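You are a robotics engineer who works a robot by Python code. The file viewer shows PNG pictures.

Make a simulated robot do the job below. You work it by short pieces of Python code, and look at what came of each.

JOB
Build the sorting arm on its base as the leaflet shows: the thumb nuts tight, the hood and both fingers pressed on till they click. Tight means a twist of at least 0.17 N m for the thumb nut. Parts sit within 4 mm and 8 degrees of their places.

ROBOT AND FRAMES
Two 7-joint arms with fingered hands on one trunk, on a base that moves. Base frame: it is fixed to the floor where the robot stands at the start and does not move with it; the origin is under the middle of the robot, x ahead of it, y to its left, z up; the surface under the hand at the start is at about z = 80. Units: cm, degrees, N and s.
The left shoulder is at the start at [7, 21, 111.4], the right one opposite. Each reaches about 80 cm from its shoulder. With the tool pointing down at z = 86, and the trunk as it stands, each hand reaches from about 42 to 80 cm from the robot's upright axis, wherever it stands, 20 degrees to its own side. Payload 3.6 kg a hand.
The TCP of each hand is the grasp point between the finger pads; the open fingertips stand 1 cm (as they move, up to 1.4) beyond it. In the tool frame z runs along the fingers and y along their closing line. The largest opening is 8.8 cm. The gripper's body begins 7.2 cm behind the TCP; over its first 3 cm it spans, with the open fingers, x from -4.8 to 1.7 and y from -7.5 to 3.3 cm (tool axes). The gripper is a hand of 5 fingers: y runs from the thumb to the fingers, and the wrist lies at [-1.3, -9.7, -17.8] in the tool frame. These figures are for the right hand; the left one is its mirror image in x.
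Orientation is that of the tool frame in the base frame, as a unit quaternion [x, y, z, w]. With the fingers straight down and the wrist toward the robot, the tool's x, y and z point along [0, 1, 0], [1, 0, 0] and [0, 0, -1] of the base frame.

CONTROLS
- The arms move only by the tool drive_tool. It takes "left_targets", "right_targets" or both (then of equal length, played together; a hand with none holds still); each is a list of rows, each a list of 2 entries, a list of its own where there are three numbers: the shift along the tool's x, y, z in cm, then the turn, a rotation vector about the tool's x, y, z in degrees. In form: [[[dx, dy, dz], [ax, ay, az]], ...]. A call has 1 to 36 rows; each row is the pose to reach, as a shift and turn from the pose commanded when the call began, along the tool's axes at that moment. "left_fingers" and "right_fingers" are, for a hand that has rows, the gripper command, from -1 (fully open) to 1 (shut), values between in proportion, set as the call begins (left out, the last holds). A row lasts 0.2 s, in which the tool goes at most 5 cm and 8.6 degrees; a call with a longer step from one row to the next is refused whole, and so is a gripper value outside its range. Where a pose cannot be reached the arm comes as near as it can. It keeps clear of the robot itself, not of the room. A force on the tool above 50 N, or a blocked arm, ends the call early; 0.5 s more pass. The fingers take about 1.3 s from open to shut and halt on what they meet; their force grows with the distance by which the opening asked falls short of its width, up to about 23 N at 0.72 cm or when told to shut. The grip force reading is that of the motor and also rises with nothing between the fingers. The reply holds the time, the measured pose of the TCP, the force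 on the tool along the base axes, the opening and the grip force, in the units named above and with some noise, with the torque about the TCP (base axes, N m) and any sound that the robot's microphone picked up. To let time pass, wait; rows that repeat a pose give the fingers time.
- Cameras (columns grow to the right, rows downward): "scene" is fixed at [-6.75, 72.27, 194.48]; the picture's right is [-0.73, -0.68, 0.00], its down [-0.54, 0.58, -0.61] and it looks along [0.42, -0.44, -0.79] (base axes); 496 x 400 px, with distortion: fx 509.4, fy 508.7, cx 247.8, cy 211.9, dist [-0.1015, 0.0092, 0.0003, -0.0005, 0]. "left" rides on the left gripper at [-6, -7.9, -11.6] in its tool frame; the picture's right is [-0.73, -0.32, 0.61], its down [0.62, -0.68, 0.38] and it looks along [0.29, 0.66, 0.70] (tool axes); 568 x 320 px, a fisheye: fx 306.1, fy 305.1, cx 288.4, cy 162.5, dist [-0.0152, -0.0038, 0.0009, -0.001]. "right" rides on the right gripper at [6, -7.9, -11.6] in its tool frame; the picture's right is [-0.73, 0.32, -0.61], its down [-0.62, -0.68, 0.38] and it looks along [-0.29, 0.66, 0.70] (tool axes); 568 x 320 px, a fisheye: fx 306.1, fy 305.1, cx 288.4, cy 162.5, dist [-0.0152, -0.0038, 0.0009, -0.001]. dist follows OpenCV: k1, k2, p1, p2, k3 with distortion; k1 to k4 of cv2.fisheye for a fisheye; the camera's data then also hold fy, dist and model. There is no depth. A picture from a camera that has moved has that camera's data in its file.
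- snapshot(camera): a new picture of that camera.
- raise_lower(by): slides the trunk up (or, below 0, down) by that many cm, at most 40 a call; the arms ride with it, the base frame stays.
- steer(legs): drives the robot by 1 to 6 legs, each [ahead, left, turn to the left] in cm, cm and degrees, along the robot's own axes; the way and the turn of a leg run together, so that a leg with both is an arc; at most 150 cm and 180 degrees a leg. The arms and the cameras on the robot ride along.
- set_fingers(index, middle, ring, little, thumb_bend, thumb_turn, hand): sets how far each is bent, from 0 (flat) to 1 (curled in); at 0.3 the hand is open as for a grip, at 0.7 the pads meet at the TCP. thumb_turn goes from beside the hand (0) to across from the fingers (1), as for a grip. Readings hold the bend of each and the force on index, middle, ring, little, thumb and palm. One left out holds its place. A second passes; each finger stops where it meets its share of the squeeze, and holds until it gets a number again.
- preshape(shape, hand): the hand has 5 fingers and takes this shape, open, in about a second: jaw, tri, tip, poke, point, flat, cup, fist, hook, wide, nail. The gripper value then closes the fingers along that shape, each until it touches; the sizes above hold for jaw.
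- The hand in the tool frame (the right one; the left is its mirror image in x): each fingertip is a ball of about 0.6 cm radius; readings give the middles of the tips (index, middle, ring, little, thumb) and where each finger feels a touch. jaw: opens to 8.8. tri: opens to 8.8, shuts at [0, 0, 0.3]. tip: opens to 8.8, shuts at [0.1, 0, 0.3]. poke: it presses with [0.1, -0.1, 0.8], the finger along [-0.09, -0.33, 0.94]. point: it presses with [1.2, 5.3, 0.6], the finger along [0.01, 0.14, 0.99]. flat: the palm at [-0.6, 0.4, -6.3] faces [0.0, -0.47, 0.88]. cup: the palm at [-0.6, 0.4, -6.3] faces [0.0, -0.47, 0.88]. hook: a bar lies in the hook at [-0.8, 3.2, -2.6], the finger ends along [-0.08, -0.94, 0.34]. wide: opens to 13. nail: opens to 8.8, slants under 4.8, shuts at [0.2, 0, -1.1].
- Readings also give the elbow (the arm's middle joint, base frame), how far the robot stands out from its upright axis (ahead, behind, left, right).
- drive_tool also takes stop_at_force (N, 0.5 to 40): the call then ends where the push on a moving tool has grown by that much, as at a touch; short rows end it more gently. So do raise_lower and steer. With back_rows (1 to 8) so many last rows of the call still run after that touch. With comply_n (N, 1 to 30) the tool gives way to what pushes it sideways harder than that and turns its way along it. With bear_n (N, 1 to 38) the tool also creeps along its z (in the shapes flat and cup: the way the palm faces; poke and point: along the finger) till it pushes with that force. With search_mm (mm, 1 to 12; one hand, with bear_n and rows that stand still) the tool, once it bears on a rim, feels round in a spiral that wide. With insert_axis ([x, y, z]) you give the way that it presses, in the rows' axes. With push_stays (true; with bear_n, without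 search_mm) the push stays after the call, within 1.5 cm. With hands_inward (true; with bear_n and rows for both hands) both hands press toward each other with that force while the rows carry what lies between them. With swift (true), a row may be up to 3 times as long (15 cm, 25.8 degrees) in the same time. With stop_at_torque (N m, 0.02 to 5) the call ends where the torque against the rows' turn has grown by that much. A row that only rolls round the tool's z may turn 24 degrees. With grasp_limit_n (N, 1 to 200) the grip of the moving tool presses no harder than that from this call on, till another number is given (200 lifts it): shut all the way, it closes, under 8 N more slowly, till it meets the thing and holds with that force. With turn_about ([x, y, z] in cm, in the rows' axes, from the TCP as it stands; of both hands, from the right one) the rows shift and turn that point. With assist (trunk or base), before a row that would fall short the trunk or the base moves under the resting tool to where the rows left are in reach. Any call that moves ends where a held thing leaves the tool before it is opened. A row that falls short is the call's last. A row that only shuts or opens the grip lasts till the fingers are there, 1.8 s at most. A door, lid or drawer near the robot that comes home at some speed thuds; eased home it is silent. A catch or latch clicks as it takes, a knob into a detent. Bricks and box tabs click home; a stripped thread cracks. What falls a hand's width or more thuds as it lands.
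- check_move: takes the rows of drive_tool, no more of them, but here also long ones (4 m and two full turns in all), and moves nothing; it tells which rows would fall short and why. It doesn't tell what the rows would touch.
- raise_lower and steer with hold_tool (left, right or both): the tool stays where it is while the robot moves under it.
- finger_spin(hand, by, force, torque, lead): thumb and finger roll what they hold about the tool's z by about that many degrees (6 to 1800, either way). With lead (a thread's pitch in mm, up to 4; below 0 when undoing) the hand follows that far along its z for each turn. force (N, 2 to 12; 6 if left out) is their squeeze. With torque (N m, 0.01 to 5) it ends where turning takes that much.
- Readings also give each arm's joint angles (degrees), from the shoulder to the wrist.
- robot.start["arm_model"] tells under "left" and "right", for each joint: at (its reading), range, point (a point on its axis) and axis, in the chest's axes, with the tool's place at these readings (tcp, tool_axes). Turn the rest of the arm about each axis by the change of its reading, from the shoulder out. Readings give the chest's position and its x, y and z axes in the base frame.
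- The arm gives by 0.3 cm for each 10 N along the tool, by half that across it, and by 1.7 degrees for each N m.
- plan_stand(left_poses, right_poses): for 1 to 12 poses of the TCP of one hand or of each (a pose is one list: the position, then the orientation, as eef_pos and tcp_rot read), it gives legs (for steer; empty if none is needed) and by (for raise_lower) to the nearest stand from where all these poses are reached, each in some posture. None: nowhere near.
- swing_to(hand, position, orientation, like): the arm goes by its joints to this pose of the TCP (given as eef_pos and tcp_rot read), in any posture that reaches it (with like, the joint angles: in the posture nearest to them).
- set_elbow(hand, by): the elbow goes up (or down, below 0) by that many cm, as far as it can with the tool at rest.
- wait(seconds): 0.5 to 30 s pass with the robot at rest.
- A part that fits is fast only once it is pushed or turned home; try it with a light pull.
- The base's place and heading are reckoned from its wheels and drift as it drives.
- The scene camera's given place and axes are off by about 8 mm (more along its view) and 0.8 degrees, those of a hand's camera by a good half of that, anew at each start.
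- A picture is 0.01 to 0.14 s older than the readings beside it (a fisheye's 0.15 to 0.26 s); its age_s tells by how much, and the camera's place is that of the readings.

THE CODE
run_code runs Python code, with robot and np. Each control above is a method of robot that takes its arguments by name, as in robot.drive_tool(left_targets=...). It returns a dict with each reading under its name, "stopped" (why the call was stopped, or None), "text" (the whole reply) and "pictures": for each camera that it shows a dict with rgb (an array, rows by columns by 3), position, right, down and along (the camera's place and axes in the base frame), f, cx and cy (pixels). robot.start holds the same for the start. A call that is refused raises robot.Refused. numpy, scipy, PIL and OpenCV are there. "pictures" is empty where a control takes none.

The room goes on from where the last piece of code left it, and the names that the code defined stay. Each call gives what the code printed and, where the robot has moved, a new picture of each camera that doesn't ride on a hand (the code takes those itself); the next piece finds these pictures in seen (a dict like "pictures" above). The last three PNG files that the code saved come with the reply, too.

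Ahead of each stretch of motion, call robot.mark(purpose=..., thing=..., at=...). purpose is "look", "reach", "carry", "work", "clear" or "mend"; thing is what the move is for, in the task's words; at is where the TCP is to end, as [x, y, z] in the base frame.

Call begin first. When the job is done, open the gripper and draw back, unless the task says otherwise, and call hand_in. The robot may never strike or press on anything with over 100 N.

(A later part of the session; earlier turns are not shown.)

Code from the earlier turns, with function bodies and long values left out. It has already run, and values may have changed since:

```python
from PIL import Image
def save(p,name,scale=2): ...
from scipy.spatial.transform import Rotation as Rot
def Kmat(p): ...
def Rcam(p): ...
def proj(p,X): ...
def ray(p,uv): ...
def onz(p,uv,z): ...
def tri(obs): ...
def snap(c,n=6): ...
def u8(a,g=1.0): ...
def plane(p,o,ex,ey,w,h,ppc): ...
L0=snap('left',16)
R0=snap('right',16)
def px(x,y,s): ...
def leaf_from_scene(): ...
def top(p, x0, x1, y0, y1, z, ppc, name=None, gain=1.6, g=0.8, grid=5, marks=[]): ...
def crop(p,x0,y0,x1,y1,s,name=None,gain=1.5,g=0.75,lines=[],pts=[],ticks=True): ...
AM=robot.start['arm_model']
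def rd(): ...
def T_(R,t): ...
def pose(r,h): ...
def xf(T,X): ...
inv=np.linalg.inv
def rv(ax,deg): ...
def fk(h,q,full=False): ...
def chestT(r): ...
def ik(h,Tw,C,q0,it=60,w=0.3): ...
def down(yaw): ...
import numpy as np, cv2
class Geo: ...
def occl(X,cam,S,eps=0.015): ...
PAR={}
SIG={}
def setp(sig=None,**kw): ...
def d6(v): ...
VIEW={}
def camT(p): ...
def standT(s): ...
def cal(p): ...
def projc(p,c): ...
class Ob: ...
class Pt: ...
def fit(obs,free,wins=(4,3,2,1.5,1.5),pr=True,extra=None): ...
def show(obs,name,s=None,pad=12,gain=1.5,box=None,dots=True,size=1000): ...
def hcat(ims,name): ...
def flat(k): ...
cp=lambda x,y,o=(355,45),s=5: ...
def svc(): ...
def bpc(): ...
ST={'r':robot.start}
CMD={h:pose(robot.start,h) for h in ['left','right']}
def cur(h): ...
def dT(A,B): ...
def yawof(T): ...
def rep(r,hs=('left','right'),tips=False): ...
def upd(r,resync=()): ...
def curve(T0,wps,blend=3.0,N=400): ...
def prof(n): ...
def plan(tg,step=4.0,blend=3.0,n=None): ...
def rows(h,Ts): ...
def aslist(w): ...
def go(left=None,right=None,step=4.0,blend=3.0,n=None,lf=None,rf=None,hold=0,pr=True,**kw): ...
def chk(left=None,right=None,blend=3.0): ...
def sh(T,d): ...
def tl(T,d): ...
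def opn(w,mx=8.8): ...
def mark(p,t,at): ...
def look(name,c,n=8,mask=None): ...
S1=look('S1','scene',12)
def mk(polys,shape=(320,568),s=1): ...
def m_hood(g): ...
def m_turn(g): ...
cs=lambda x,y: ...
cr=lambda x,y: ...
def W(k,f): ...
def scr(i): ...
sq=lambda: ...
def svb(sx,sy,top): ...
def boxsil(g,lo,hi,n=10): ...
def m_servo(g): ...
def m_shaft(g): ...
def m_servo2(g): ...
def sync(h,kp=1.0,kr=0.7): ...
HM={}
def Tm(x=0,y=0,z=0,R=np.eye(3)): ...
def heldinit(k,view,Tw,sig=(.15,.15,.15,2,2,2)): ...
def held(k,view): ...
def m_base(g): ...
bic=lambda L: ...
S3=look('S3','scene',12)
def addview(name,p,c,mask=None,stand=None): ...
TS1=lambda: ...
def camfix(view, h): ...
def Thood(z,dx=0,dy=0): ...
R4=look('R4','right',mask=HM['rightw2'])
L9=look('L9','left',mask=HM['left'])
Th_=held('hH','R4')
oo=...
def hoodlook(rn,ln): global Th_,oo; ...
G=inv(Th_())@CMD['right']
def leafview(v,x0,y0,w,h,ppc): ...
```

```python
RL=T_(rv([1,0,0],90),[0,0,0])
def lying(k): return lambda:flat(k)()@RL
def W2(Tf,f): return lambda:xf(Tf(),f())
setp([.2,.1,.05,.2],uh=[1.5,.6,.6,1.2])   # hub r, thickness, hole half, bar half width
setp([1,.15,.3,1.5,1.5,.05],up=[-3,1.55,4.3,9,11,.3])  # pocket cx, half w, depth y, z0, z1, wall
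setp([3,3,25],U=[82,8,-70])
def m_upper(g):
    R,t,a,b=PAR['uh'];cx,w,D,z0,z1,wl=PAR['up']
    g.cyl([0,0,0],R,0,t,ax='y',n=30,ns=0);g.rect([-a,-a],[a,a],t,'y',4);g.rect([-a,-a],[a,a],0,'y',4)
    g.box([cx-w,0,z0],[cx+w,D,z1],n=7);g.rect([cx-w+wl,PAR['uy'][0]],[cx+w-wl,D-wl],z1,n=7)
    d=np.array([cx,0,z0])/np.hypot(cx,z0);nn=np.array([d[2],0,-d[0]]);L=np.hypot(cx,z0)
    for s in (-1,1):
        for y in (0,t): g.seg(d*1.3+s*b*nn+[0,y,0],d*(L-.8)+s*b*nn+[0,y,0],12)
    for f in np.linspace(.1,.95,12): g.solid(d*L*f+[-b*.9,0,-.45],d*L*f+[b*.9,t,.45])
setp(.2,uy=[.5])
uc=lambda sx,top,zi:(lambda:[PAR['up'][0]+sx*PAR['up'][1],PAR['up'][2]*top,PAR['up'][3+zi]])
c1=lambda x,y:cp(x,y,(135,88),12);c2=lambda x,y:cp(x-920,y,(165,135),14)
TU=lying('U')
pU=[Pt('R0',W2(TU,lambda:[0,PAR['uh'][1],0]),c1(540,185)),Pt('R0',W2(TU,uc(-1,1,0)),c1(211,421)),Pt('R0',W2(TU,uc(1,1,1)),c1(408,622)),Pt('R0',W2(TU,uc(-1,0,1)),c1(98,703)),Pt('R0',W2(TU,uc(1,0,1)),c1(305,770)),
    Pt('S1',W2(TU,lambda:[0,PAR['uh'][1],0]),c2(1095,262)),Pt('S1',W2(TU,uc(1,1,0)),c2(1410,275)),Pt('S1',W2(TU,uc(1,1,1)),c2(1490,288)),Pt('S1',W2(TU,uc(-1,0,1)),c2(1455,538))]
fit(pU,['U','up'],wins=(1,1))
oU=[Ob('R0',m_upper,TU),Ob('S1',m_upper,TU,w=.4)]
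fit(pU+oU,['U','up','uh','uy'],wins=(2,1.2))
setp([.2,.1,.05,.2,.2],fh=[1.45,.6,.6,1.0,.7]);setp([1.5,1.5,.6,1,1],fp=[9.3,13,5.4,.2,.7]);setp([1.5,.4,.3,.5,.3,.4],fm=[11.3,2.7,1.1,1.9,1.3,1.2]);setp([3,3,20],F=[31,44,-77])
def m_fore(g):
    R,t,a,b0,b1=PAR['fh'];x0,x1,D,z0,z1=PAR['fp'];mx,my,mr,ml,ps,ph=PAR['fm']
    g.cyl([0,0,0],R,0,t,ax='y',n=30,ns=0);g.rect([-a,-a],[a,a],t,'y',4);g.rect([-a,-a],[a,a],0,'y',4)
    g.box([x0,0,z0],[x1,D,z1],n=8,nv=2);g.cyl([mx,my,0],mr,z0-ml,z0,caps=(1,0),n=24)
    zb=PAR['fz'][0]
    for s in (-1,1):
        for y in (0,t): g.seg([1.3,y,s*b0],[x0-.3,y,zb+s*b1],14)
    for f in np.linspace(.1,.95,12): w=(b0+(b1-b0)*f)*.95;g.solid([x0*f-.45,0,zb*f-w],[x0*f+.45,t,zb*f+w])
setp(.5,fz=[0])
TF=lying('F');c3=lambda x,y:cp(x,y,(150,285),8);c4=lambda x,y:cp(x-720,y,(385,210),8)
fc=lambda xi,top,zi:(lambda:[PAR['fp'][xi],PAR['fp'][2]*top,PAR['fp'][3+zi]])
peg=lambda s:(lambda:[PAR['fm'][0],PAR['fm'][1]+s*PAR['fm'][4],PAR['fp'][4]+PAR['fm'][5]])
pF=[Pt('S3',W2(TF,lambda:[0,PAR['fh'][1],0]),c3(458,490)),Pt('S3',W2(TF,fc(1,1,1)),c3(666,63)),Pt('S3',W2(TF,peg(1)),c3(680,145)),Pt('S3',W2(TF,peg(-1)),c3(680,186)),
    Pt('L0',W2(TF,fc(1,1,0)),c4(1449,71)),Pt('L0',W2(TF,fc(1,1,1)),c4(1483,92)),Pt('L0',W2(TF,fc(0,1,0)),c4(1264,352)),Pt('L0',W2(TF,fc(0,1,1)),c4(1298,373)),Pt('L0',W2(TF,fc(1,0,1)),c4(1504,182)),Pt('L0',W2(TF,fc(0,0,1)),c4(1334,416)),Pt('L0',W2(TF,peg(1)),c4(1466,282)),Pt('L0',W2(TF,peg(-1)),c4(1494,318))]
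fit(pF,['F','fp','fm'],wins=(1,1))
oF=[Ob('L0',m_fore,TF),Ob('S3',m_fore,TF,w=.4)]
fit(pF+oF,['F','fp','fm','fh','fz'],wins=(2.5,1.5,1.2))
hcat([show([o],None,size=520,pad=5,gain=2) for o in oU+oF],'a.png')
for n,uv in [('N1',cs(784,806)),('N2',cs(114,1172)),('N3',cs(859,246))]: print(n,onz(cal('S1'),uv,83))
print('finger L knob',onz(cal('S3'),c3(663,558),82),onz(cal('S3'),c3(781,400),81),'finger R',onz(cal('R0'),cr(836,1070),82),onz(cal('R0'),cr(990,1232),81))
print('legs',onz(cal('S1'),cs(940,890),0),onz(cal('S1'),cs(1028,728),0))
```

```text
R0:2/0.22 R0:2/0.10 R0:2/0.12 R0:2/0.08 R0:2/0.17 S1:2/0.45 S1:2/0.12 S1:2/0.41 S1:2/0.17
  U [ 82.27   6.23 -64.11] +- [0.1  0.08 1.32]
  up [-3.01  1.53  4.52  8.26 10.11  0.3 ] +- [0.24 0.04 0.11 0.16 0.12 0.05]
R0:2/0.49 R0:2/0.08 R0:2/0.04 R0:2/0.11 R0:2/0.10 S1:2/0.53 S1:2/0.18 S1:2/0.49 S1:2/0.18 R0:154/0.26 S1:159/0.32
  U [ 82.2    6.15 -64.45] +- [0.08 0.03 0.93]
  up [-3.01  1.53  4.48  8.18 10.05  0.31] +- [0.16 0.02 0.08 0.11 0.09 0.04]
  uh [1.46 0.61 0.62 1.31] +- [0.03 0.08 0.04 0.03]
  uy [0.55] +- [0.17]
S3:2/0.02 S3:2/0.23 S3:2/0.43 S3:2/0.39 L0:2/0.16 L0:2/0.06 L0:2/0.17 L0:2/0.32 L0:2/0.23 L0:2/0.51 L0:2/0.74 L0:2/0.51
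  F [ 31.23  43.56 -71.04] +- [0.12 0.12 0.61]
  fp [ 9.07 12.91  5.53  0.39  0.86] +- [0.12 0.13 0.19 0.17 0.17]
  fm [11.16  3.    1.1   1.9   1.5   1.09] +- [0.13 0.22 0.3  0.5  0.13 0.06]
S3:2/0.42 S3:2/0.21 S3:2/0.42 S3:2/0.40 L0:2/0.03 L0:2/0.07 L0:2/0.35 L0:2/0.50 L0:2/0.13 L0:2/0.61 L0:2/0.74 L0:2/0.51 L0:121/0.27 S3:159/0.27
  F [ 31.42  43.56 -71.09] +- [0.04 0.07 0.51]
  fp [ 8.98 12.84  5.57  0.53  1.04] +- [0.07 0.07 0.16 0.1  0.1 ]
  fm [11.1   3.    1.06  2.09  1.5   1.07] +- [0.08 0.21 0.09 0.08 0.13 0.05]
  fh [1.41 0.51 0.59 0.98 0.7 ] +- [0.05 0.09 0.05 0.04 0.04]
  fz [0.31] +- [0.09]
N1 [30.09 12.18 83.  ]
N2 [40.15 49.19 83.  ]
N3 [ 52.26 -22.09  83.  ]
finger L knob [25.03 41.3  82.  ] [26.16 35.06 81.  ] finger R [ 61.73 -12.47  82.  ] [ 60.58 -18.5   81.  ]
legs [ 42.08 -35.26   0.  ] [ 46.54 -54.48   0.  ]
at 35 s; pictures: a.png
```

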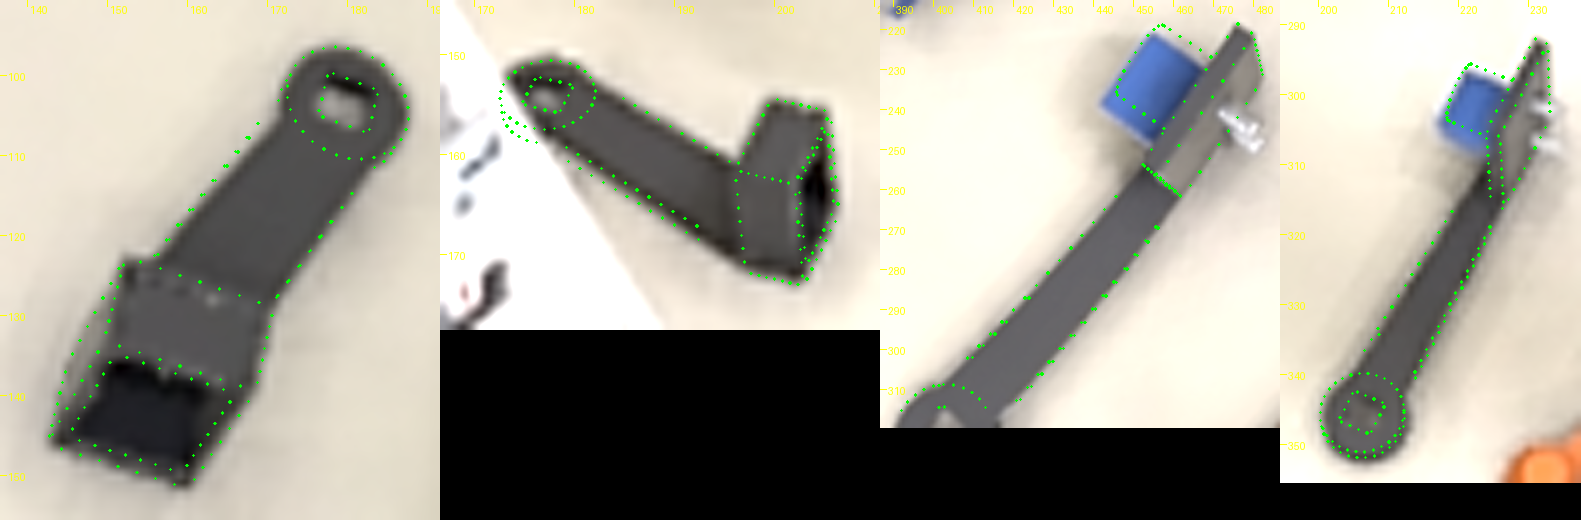

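```python
def rotv(a,t):
    return Rot.from_rotvec(np.asarray(t)[:,None]*np.asarray(a)).as_matrix()
def ang(a,u,v):
    u=u-(u@a)[...,None]*a;v=v-(v@a)[...,None]*a;return np.arctan2(np.cross(u,v)@a,(u*v).sum(-1))
def dec3(R,a1,a2,a3):
    v=R@a3;c=a1@a2;al=(c*(a2@a3)-v@a1)/(c*c-1);be=(c*(v@a1)-a2@a3)/(c*c-1);n=np.cross(a1,a2)
    g=np.sqrt(np.maximum(0,(1-al**2-be**2-2*al*be*c)/(n@n)));out=[]
    for s in (1,-1):
        z=al[:,None]*a1+be[:,None]*a2+s*g[:,None]*n;d2=ang(a2,np.tile(a3,(len(z),1)),z);d1=ang(a1,z,v)
        R3=(rotv(a1,d1)@rotv(a2,d2)).transpose(0,2,1)@R;p=np.cross(a3,a2);d3=ang(a3,np.tile(p,(len(z),1)),R3@p);out.append(np.c_[d1,d2,d3])
    return out
KM={}
for h in AM:
    m=AM[h];A=np.array(m['axis']);A/=np.linalg.norm(A,axis=1)[:,None];Pn=np.array(m['point']);T0=T_(Rot.from_matrix(np.array(m['tool_axes']).T).as_matrix(),m['tcp'])
    KM[h]=dict(A=A,S=Pn[1],E=Pn[3],W=Pn[5],T0=T0,at=np.array(m['at']),rg=np.array(m['range']),wt=xf(inv(T0),Pn[5]))
PSI=np.radians(np.arange(0,360,5.))
def aik(h,Tw,C):
    k=KM[h];A=k['A'];T=inv(C)@Tw;Wd=xf(T,k['wt']);d=np.linalg.norm(Wd-k['S']);l1=np.linalg.norm(k['E']-k['S']);l2=np.linalg.norm(k['W']-k['E'])
    if d>l1+l2-.05 or d<5: return None
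    q4=np.degrees(np.arccos((d*d-l1*l1-l2*l2)/(2*l1*l2)));q40=np.degrees(np.arccos((k['E']-k['S'])@(k['W']-k['E'])/l1/l2));d4=q4-q40
    R4=rv(A[3],d4);w0=k['E']+R4@(k['W']-k['E'])-k['S'];u=(Wd-k['S'])/d
    R0_=Rot.align_vectors([u],[w0/np.linalg.norm(w0)])[0].as_matrix();Rs=rotv(u,PSI)@R0_
    El=k['S']+Rs@(k['E']-k['S']);Rw=(Rs@R4).transpose(0,2,1)@T[:3,:3]@k['T0'][:3,:3].T
    Q=[];E_=[]
    for a in dec3(Rs,*A[:3]):
        for b in dec3(Rw,*A[4:]):
            q=np.c_[np.degrees(a),np.full(len(a),d4),np.degrees(b)]+k['at'];mid=k['rg'].mean(1);Q.append((q-mid+180)%360-180+mid);E_.append(El)
    Q=np.vstack(Q);E_=np.vstack(E_);mg=np.minimum(Q-k['rg'][:,0],k['rg'][:,1]-Q).min(1)
    def box(X):  # distance to the chest
        return np.linalg.norm(np.maximum(0,np.maximum(np.array([-22,-14,-22])-X,X-np.array([13,14,35]))),axis=-1)
    cl=np.min([box(E_+(Wd-E_)*f) for f in (0,.33,.66,1)],0)-6
    Ew=xf(C,E_);cl=np.minimum(cl,Ew[:,2]-92);cl=np.minimum(cl,box(xf(T,[[6*(1 if h=='right' else -1),-7.9,-11.6],[0,0,0],[0,-3,-8]])).min()-5)
    return Q,np.minimum(mg,cl*4),Ew
def best(h,Tw,C,full=False):
    s=aik(h,Tw,C)
    if s is None: return (-99,None,None) if full else -99
    i=s[1].argmax();return (round(s[1][i]),np.round(s[0][i]),np.round(s[2][i])) if full else s[1][i]
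def Cst(x,y,hd,dz): return T_(rv([0,0,1],hd),[x,y,111.4+dz])
def tool(p,z,y):
    z=np.array(z,float);z/=np.linalg.norm(z);y=np.array(y,float);y-=z*(y@z);y/=np.linalg.norm(y);return T_(np.c_[np.cross(y,z),y,z],p)
sn=lambda a:np.sin(np.radians(a));cn=lambda a:np.cos(np.radians(a))
RS=np.array([[0,0,1],[-1,0,0],[0,-1,0.]]).T   # servo axes in the model when upright
def gservo(a,s=1): return tool([1.45,0,2.0],[-sn(a),0,-cn(a)],[0,s,0])
def gupper(a,s=-1): return tool([-3,2.6,9.3],[0,-cn(a),-sn(a)],[s,0,0])
def gfore(a,s=-1): return tool([10.9,3,.8],[0,-cn(a),-sn(a)],[s,0,0])
def nuth(p,clock): # wrist at this angle from straight up, clockwise as seen from the robot
    return Tm()@tool(p,[0,1,0],[-sn(clock),0,-cn(clock)])
gturn=tool([-2.9,0,2.2],[0,0,-1],[-1,0,0])
K={'turn_pick':('right',flat('turn')()@gturn),'turn_put':('right',Tm(0,0,4.25)@gturn),
 'n3_pick':('right',T_(down(30),[52.3,-22,83])),'n3_put':('right',T_(down(45),Tm(0,0,8)[:3,3])),
 'B_pick':('right',flat('B')()@gservo(40)),'s2_put':('right',Tm(-3,1.68,7.1,RS)@gservo(40)),
 'C_pick':('right',flat('C')()@gservo(40)),'s3_put':('right',Tm(-6,1.68,19,RS)@gservo(40)),
 'U_pick':('right',TU()@gupper(45)),'U_put':('right',Tm(-3,-2.8,8.2)@gupper(45)),
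 'n1_pick':('left',T_(down(-60),[30.1,12.2,83])),'n1_put':('left',nuth([-3,-6,8.2],-55)),
 'F_pick':('right',TF()@gfore(45)),'F_put':('right',Tm(-6,-2.8,20)@gfore(45)),
 'n2_pick':('left',T_(down(-30),[40.1,49.2,83])),'n2_put':('left',nuth([-6,-6,20],-75))}
print(best('left',cur('left'),chestT(ST['r']),True),ST['r']['left_joint angles'])
import itertools,time
t0=time.time();STN=list(itertools.product([-8,0,6,12,18],[-6,0,8,16],[-15,0,13]));DZ=[-8,0,10,20]
SC={k:np.array([[best(h,T,Cst(*s,dz)) for dz in DZ] for s in STN]) for k,(h,T) in K.items()}
print(time.time()-t0);print(' '*14,' '.join('%7s'%k[:7] for k in K))
for i,s in enumerate(STN): print('%14s'%(s,),' '.join('%4d/%2d'%(SC[k][i].max(),DZ[SC[k][i].argmax()]) for k in K))
```

```text
0, 0)  -99/-8   11/-8   54/20   24/-8   48/20   30/-8  -99/-8   24/ 0  -99/-8  -99/-8   39/20   41/20    5/-8  -99/-8   47/10   21/20
   (-8, 0, 13)  -99/-8   33/ 0   61/20   36/20   42/20   44/10  -99/-8   40/20  -99/-8  -99/-8   48/20   48/20   21/-8  -99/-8   42/10   28/20
  (-8, 8, -15)  -99/-8   -3/-8   45/10   17/-8   58/20   25/-8  -99/-8   20/ 0  -99/-8  -99/-8   32/20   36/20    4/ 0  -99/-8   66/20   14/20
    (-8, 8, 0)  -99/-8   26/ 0   51/10   36/ 0   51/20   42/10  -99/-8   39/10  -99/-8  -99/-8   41/20   39/20   21/ 0  -99/-8   54/20   21/20
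   (-8, 8, 13)  -99/-8   38/10   60/20   42/20   45/20   53/20  -99/-8   37/20  -99/-8  -99/-8   47/20   38/20   34/ 0  -99/-8   51/20   28/20
 (-8, 16, -15)  -99/-8   14/ 0   37/ 0   30/ 0   65/20   39/-8  -99/-8   34/ 0  -99/-8  -99/-8   36/20   32/20   19/ 0  -99/-8   54/20   17/20
   (-8, 16, 0)  -99/-8   32/10   46/10   45/20   57/20   50/20  -99/-8   39/20  -99/-8  -99/-8   43/20   30/20   35/ 0  -99/-8   62/20   24/20
  (-8, 16, 13)  -99/-8   39/20   49/10   44/20   42/20   46/20  -99/-8   28/20  -99/-8  -16/10   36/10   31/20   43/20  -24/10   57/20   30/20
  (0, -6, -15)  -99/-8  -99/-8   45/10   -3/-8   37/20    3/10  -99/-8   -2/20  -99/-8  -99/-8   24/20   31/20  -22/ 0  -99/-8   43/10   11/20
    (0, -6, 0)  -99/-8    8/-8   52/20   15/ 0   36/20   19/ 0  -99/-8   13/20  -99/-8  -99/-8   28/20   33/20   -7/ 0  -99/-8   44/10   16/20
   (0, -6, 13)  -99/-8   28/-8   50/20   28/-8   33/20   32/10  -99/-8   28/-8   40/-8  -99/-8   35/20   38/20    6/ 0   -7/10   41/10   20/20
   (0, 0, -15)  -99/-8   -2/-8   48/20    8/ 0   45/20   14/10  -99/-8    9/20  -99/-8  -99/-8   21/20   29/20   -7/10  -99/-8   52/20   10/20
     (0, 0, 0)  -99/-8   21/-8   56/20   25/-8   38/20   30/10  -99/-8   25/20  -99/-8  -99/-8   27/20   32/20    5/10  -99/-8   56/20   13/20
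    (0, 0, 13)   18/-8   39/ 0   52/20   32/20   33/20   41/20   23/-8   29/20   41/ 0   -5/ 0   34/20   37/20   17/ 0   -1/10   51/20   17/20
   (0, 8, -15)  -99/-8   14/-8   53/20   23/ 0   47/20   29/10  -99/-8   24/20  -99/-8  -99/-8   22/20   30/20    8/10  -99/-8   38/10    8/20
     (0, 8, 0)  -99/-8   34/ 0   61/20   36/20   40/20   42/20  -99/-8   34/20   16/-8  -14/ 0   29/20   29/20   21/10  -13/10   58/20    9/20
    (0, 8, 13)   22/-8   44/20   59/20   33/20   33/20   40/20   37/-8   24/20   39/ 0    5/10   36/20   29/20   30/10    2/20   58/20   16/20
  (0, 16, -15)  -99/-8   26/ 0   48/10   36/-8   53/20   39/20  -99/-8   36/20  -99/-8  -99/-8   27/20   24/20   22/10  -99/-8   42/20    0/20
    (0, 16, 0)  -99/-8   40/20   55/20   39/20   44/20   41/20  -99/-8   24/20   16/-8   -4/10   35/20   24/20   32/20  -11/10   46/20    5/20
   (0, 16, 13)   23/-8   44/20   62/20   34/20   43/20   33/20   37/-8   14/20   32/ 0    8/20   37/20   22/20   37/20    1/20   54/20   10/20
  (6, -6, -15)  -99/-8   -8/-8   48/20    0/10   30/20    6/10  -99/-8    0/20  -99/-8  -99/-8   19/20   24/20  -19/ 0  -99/-8   41/10    1/20
    (6, -6, 0)    8/-8   12/-8   47/20   15/10   32/20   19/10  -99/-8   13/20   28/-8  -99/-8   22/20   30/20   -7/10   -5/10   49/10   12/20
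   (6, -6, 13)   17/10   30/-8   38/20   26/-8   29/20   30/20   31/ 0   24/-8   49/ 0    3/10   26/20   32/20    3/10   10/10   46/20   14/20
   (6, 0, -15)  -99/-8    4/-8   52/20   11/10   37/20   17/10  -99/-8   12/20  -99/-8  -99/-8   16/20   27/20   -7/10  -99/-8   39/10    9/20
     (6, 0, 0)   16/ 0   24/-8   48/20   24/20   32/20   29/20   23/-8   24/20   37/-8   -4/ 0   20/20   28/20    5/10    1/10   60/20    9/20
    (6, 0, 13)   20/10   39/ 0   41/20   26/20   29/20   34/20   31/ 0   21/-8   50/ 0   14/10   25/20   31/20   15/10   14/20   56/20   11/20
   (6, 8, -15)  -99/-8   19/-8   55/20   25/20   39/20   31/10  -99/-8   25/20   14/-8  -15/ 0   16/20   28/20    7/20  -12/10   31/10    7/20
     (6, 8, 0)   19/ 0   37/ 0   54/20   29/20   34/20   38/20   36/-8   25/20   42/ 0    8/10   21/20   28/20   17/20    5/20   49/20    2/20
    (6, 8, 13)   23/10   46/20   47/20   25/20   32/20   32/20   39/10   16/20   49/10   19/10   26/20   24/20   26/20   15/20   54/20    0/20
  (6, 16, -15)  -99/-8   32/ 0   55/20   36/20   45/20   41/20  -99/-8   24/20   20/-8   -3/10   16/20   22/20   21/20  -10/10   26/20   -1/20
    (6, 16, 0)   23/ 0   42/20   62/20   32/20   40/20   32/20   39/-8   14/20   38/ 0   11/20   21/20   23/20   28/20    5/20   38/20   -1/20
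   (6, 16, 13)   28/10   42/20   58/20   24/20   35/20   25/20   41/10    6/20   44/ 0   20/20   23/20   22/20   28/20   12/20   43/20   -1/20
 (12, -6, -15)    2/-8   -4/ 0   46/20    3/20   26/20    8/20  -99/-8    0/20   11/-8  -99/-8   17/20   17/20  -19/ 0  -10/ 0   34/10    0/20
   (12, -6, 0)   16/10   13/ 0   36/20   15/20   29/20   18/20   23/-8    7/-8   37/-8   -6/ 0   17/20   28/20   -8/10   11/10   48/20   11/20
  (12, -6, 13)   21/20   29/ 0   29/20   22/-8   27/20   26/20   26/10   18/-8   50/10   16/ 0   20/20   29/20    1/10   23/20   49/20   11/20
  (12, 0, -15)   10/-8    7/10   47/20   15/20   32/20   16/20    7/-8   -5/-8   22/-8  -17/ 0   14/20   22/20   -7/20    0/10   37/10    6/20
    (12, 0, 0)   17/10   24/ 0   37/20   20/20   28/20   23/20   27/-8    6/-8   45/ 0    9/ 0   16/20   27/20    0/20   16/20   58/20    8/20
   (12, 0, 13)   22/20   38/10   31/20   18/10   27/20   24/20   26/10   13/-8   59/10   25/10   19/20   28/20    9/20   25/20   58/20    8/20
  (12, 8, -15)   18/ 0   22/10   52/20   25/20   33/20   21/20   22/-8    2/-8   33/-8    2/ 0   11/20   25/20    7/20    5/20   30/20    4/20
    (12, 8, 0)   21/10   37/10   43/20   22/20   30/20   23/20   37/10    6/-8   49/10   20/10   10/20   27/20   14/20   17/20   43/20    2/20
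   (12, 8, 13)   27/20   41/20   38/20   16/20   28/20   20/20   36/20    6/20   58/10   29/10   13/20   25/20   20/20   24/20   46/20    0/20
 (12, 16, -15)   22/ 0   35/10   58/20   30/20   39/20   28/20   31/-8   10/20   38/-8   11/10    9/20   19/20   16/20    6/20   21/20   -1/20
   (12, 16, 0)   24/10   42/20   52/20   24/20   37/20   23/20   44/10    6/20   46/10   22/10    9/20   22/20   18/20   15/20   31/20   -1/20
  (12, 16, 13)   33/20   32/20   49/20   17/20   26/20   16/20   38/20    0/20   51/10   28/20   11/20   23/20   18/20   19/20   35/20   -1/20
 (18, -6, -15)   10/-8    0/10   35/20    2/20   28/20    6/20   10/-8   -8/10   21/-8  -24/ 0   17/20   12/20  -16/10    0/ 0   26/10   -2/20
   (18, -6, 0)   17/20   13/10   27/20    9/20   28/20    9/20   22/10  -14/-8   42/-8    0/ 0   15/20   27/20  -12/10   19/10   44/20    8/20
  (18, -6, 13)   16/20   26/10   22/20   14/-8   24/20   14/20   30/20   -4/-8   56/10   19/ 0   16/20   28/20   -6/ 0   28/20   50/20   11/20
  (18, 0, -15)   16/10   10/20   36/20    0/20   28/20    9/20   19/-8  -24/-8   31/-8   -6/ 0   14/20   17/20   -3/20   10/10   34/10    7/20
    (18, 0, 0)   19/20   24/20   28/20    9/20   27/20   10/20   24/10  -17/-8   47/10   13/ 0   14/20   28/20    0/20   26/10   38/10    9/20
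   (18, 0, 13)   17/20   35/20   24/20   11/20   24/20   12/20   34/20   -9/-8   56/20   29/10   15/20   27/20    5/20   30/20   55/20    8/20
  (18, 8, -15)   19/10   25/20   41/20    6/20   30/20   10/20   29/ 0  -21/-8   42/-8    9/ 0   10/20   20/20    9/20   17/20   25/10    1/20
    (18, 8, 0)   23/20   37/20   34/20    9/20   29/20   10/20   33/20  -17/-8   56/10   24/10   10/20   25/20   11/20   26/20   22/20    2/20
   (18, 8, 13)   22/20   33/20   31/20    6/20   20/20    8/20   40/20  -17/-8   63/20   32/20   10/20   27/20   16/20   29/20   40/20    1/20
 (18, 16, -15)   24/10   37/20   50/20   14/20   36/20   13/20   34/ 0  -12/-8   45/ 0   19/10    7/20   17/20   16/20   16/20   11/20   -1/20
   (18, 16, 0)   29/20   32/20   44/20    9/20   35/20   10/20   42/20  -17/-8   54/10   29/20    6/20   20/20   16/20   23/20   27/20   -1/20
  (18, 16, 13)   28/20   24/20   26/20    1/20   19/20    9/20   46/20  -24/-8   56/20   32/20    7/20   22/20   17/20   26/20   29/20   -1/20
at 35 s; pictures: none, as the robot has not moved
```

```python
mark('work','hood',cur('right'))
z0=cur('right')[2,3]
r=go(right=sh(CMD['right'],[.1,.1,.62]),n=3,hold=3)
a=look('R7','right',mask=R4['mask'],n=4);b=look('L12','left',mask=L9['mask'],n=4)
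print('left view change',np.abs(b['rgb']-VIEW['L11']['rgb'])[70:110,470:545].mean())
setp([.3,.3,.3,2,2,1e-3],hseat=[0,0,0,0,0,0])
Ts=lambda:Thood(.33)@d6(PAR['hseat'])
oo=[Ob('L12',m_hood,Ts),Ob('L12',m_base,flat('base'),occ=[(m_hood,Ts)]),Ob('R7',m_hood,Ts),Ob('R7',m_base,flat('base'),occ=[(m_hood,Ts)])]
fit(oo,['hseat','v_L12','v_R7'],wins=(6,4,2,1.5))
```

```text
right pos [44.93 17.11 82.84] z [-0.06  0.12 -0.99] yaw 44.9 F [-5.6, -9.2, 7.0] M [0.05, 0.09, 0.13] w 9.14 gf 20.4 ff [16.0, 6.7, 1.3, 0.1, 32.8, 0.1] q [87, 4, -107, 94, 52, -44, 67] dcmd [-0.21 -0.03  0.49  0.15  0.06  0.01]
  extra {'left_mean force': [0.15, -0.02, -0.34], 'right_mean force': [-4.81, -8.37, 7.11], 'right_touch': [[0.58, 4.18, -1.17], [-1.0, 4.23, 0.23], [-2.11, 4.01, 0.16], None, [0.16, -5.35, -1.42]], "right joints allow a turn about the tool's z of": [80.0, -20.0]} []
  t 36.0 chest [0.12, 0.02, 111.6] [0.14, 0.24, 0.1]
left view change 1.5528889
L12:70/0.28 L12:34/0.20 R7:51/0.17 R7:17/0.30
  hseat [-0.05  0.07 -0.01  0.3   0.23  0.  ] +- [0.02 0.03 0.04 0.42 0.27 0.  ]
at 36 s; pictures: scene
```

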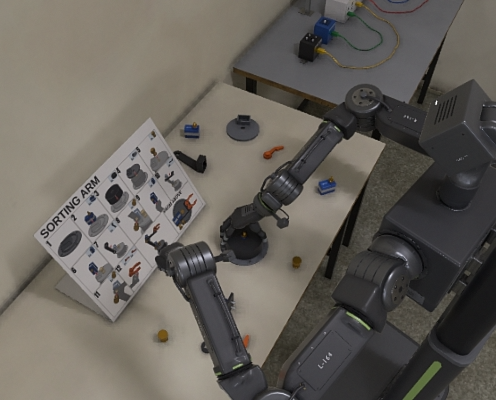

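```python
r=go(right=sh(CMD['right'],[-.15,-.25,.55]),n=3,hold=3)
b=look('L13','left',mask=L9['mask'],n=4)
oo=[Ob('L13',m_hood,Ts),Ob('L13',m_base,flat('base'),occ=[(m_hood,Ts)])]
fit(oo,['hseat','v_L13'],wins=(4,2,1.5))
```

```text
right pos [44.65 17.09 82.94] z [-0.07  0.12 -0.99] yaw 45.0 F [0.0, -0.7, -4.4] M [0.03, 0.09, 0.12] w 9.11 gf 20.2 ff [18.1, 8.3, 2.0, 0.0, 28.6, 0.1] q [87, 5, -107, 95, 51, -45, 67] dcmd [ 0.19  0.05  0.48  0.05  0.11 -0.1 ]
  extra {'left_mean force': [-0.03, 0.02, -0.32], 'right_mean force': [-0.52, -1.25, -4.75], 'right_touch': [[0.61, 4.32, -0.98], [-1.01, 4.36, 0.31], [-2.08, 4.13, 0.17], None, [0.16, -5.2, -1.3]], "right joints allow a turn about the tool's z of": [80.0, -20.0]} []
  t 37.3 chest [0.27, 0.15, 111.53] [0.15, 0.25, 0.1]
L13:77/0.32 L13:34/0.09
  hseat [ 0.05  0.02 -0.06  0.1  -0.26  0.  ] +- [0.06 0.09 0.13 0.77 0.73 0.  ]
at 37 s; pictures: scene
```

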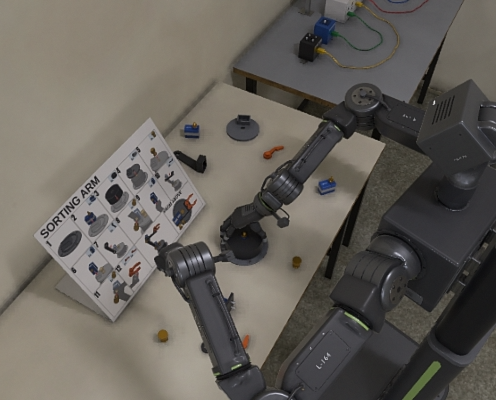

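```python
def rep(r,hs=('left','right'),tips=False):
    if r.get('stopped'): print('STOPPED:',r['stopped'][:200])
    for h in hs:
        T=pose(r,h);print(h,'pos',T[:3,3],'z',T[:3,2],'yaw %.1f'%yawof(T),'F',r.get(h+'_mean force',r[h+'_force']),'M',r[h+'_torque'],'w',r[h+'_gripper_width'],'gf',r[h+'_gripper_force'],'q',np.round(r[h+'_joint angles']).astype(int).tolist(),'dcmd',dT(CMD[h],T))
        if r.get(h+'_touch'): print('  touch',r[h+'_touch'],r[h+'_finger forces'])
        if tips: print('  tips',r[h+'_fingertips'])
    known=set(robot.start.keys())
    ex={k:v for k,v in r.items() if k not in known and not any(s in k for s in ('mean force','_touch','stopped in','joints allow'))}
    if ex: print('  extra',ex)
mark('clear','hood',sh(cur('right'),[0,0,10]))
go(right=CMD['right'],n=1,rf=opn(12,13),pr=False)
r=upd(robot.raise_lower(by=10),['left','right']);rep(r)
mark('reach','turntable',(flat('turn')()@gturn))
r=upd(robot.steer(legs=[[8.2,2.0,13]]),['left','right']);rep(r);print(r['robot x, y, heading'],r['chest position'])
ST['stand']='st1';setp([1,1,.15,.15,.15,1.0],st1=np.zeros(6))
R8=look('R8','right',mask=HM['rightw']);L14=look('L14','left',mask=HM['left']);S4=addview('S4',snap('scene',8),'scene')
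def asm0(v): return [Ob(v,m_hood,Ts,occ=[(m_servo2,TS1)]),Ob(v,m_base,flat('base'),occ=[(m_hood,Ts)])]
hcat([show(asm0('L14')+[Ob('L14',m_fore,TF)],None,box=(0,0,568,320),s=2)],'a.png')
hcat([crop(R8,0,0,568,320,2)],'b.png')
```

```text
left pos [ 41.39  40.02 108.78] z [-0.01  0.   -1.  ] yaw -15.1 F [0.2, -0.5, -0.5] M [0.0, -0.02, 0.02] w 4.94 gf 0.1 q [-27, 75, 47, 122, 84, -77, 7] dcmd [0. 0. 0. 0. 0. 0.]
right pos [44.77 17.04 92.82] z [-0.07  0.11 -0.99] yaw 45.0 F [1.2, -0.4, 0.1] M [-0.03, -0.02, -0.03] w 11.92 gf 0.0 q [87, 5, -107, 95, 52, -45, 67] dcmd [-0. -0.  0. -0. -0.  0.]
left pos [ 39.15  51.03 108.95] z [-0.  0. -1.] yaw -2.3 F [-0.1, 0.3, -0.6] M [0.01, 0.0, 0.01] w 4.94 gf 0.1 q [-27, 75, 47, 122, 84, -77, 7] dcmd [ 0.  0. -0.  0. -0.  0.]
right pos [47.97 29.33 93.1 ] z [-0.09  0.1  -0.99] yaw 57.9 F [0.4, -0.1, -0.5] M [-0.02, 0.0, 0.0] w 11.92 gf 0.0 q [87, 5, -107, 96, 52, -45, 67] dcmd [ 0.  0. -0. -0.  0. -0.]
[7.67, 2.83, 12.9] [7.95, 3.2, 121.41]
at 44 s; pictures: scene, a.png, b.png
```

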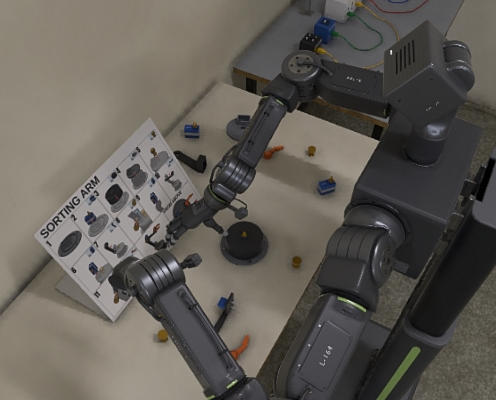

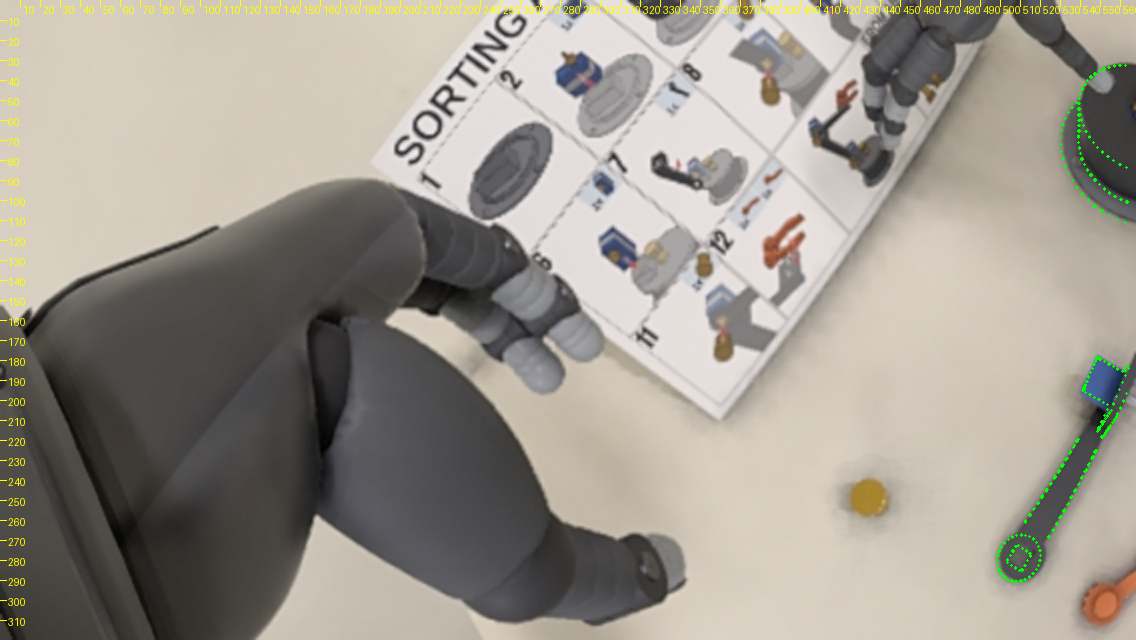

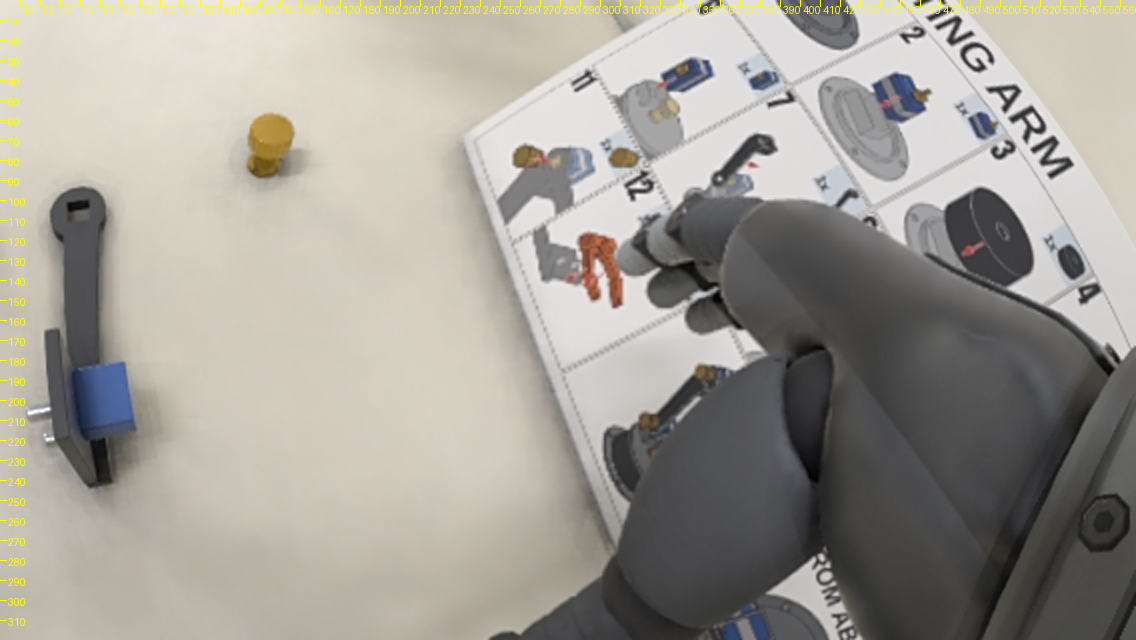

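```python
def toR(T): return inv(standT(ST['stand']))@T if ST.get('stand') else T     # true place -> the robot's reckoned frame
def toW(T): return standT(ST['stand'])@T if ST.get('stand') else T
gturn=tool([-2.9,.9,2.45],[0,0,-1],[-1,0,0])
Tg=toR(flat('turn')()@gturn);print(Tg[:3,3],yawof(Tg))
wr=[T_(down(25),[52,10,97]),sh(Tg,[-1,1,8]),sh(Tg,[0,0,5])]
chk(right=wr)
print(best('right',Tg,chestT(ST['r']),True))
```

```text
[ 76.51 -18.83  82.62] -52.184864598510934
every row is in reach
right fingertips at the last pose, as now bent (base frame): [[80.8, -23.7, 88.2], [79.7, -24.6, 88.1], [78.6, -25.4, 88.4], [77.2, -26.0, 90.2], [72.2, -13.5, 88.3]]
(19, array([  84.,   33., -125.,   60., -117.,   62.,  -67.]), array([ 49., -24., 117.]))
at 44 s; pictures: scene
```

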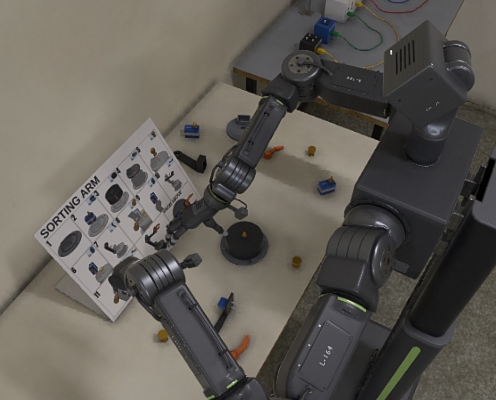

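```python
mark('reach','turntable',Tg)
upd(robot.preshape(shape='tri',hand='right'))
r=go(right=wr,rf=opn(5.2),hold=1,blend=5)
HM['right']=mk([[(567,146),(381,92),(310,106),(270,160),(272,182),(292,203),(310,205),(300,235),(295,257),(245,262),(222,275),(222,319),(567,319)]])
R9=look('R9','right',mask=HM['right'])
o=Ob('R9',m_turn,flat('turn'))
show([o,Ob('R9',m_servo2,flat('C'))],'a.png',box=(0,0,568,320),s=3)
```

```text
right pos [ 76.35 -18.82  87.44] z [-0.  0. -1.] yaw -52.3 F [0.0, -0.6, 1.1] M [0.02, 0.04, 0.0] w 5.13 gf 0.0 q [87, 39, -117, 70, 59, -71, 111] dcmd [-0.12 -0.11  0.18  0.15 -0.07  0.11]
at 49 s; pictures: scene, a.png
```

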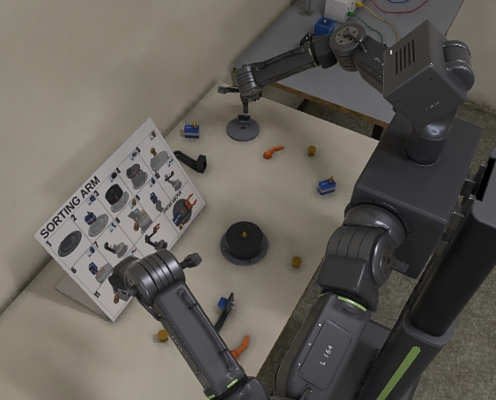

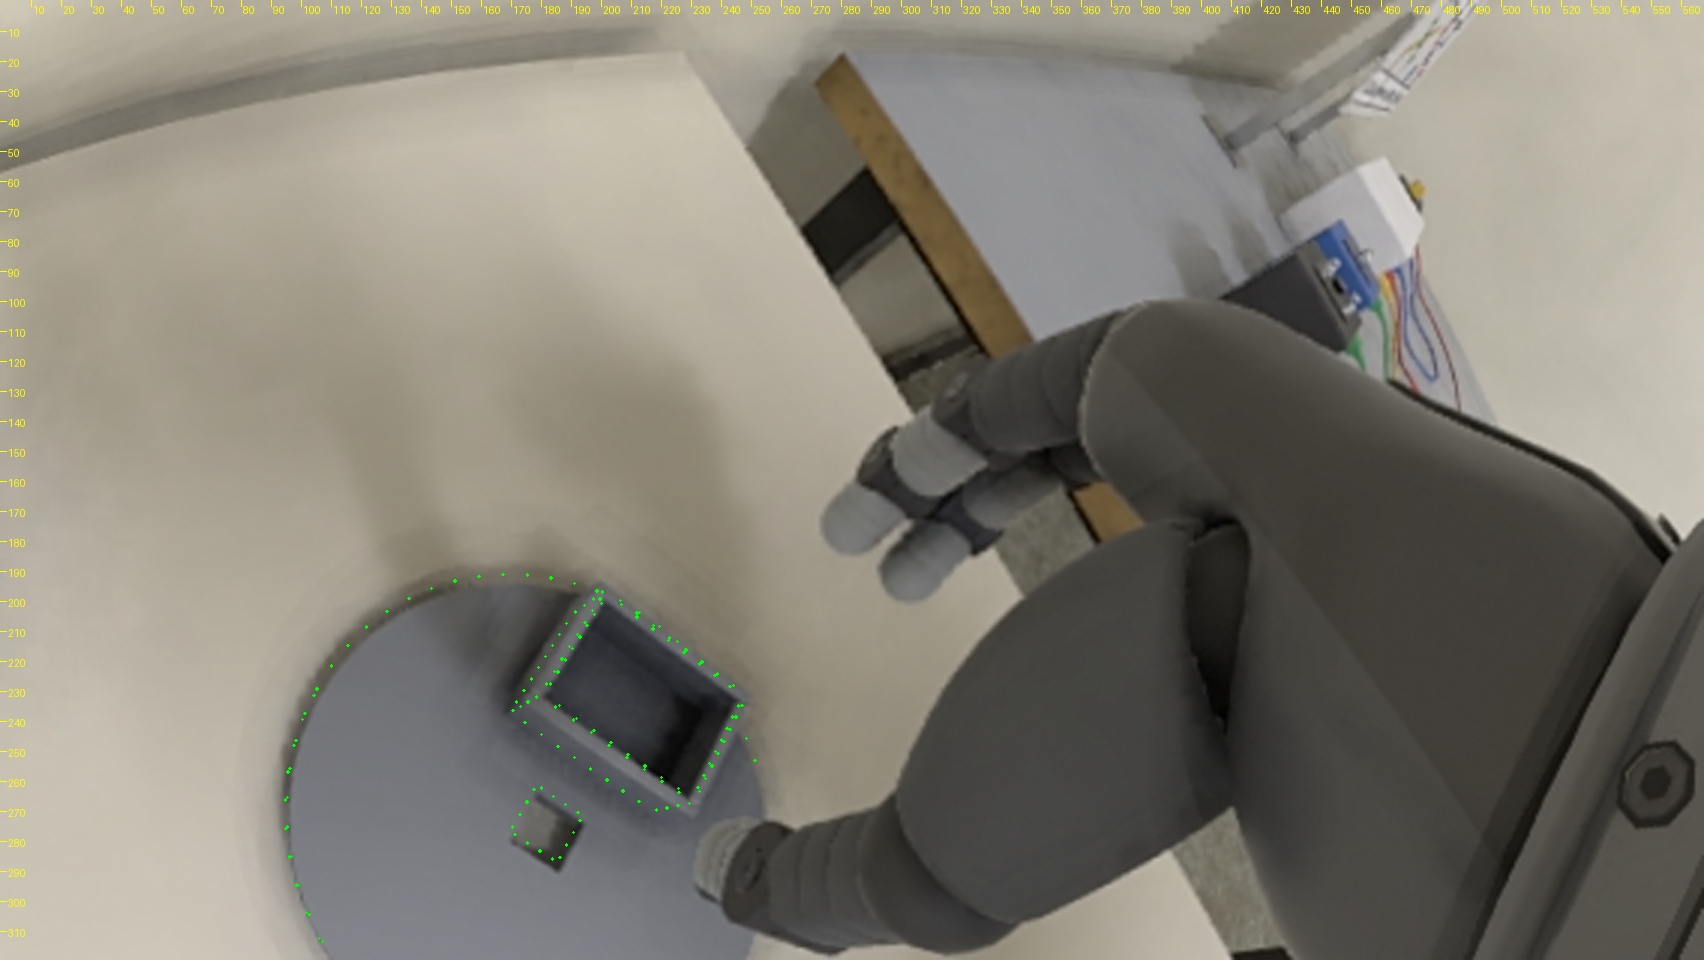

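```python
hcat([crop(R9,160,185,260,300,9,gain=2.2),crop(R0,245,188,292,226,16,gain=2.2)],'a.png')
crop(R8,5,45,160,250,6,'b.png',gain=1.8)
```

```text
at 49 s; pictures: a.png, b.png
```

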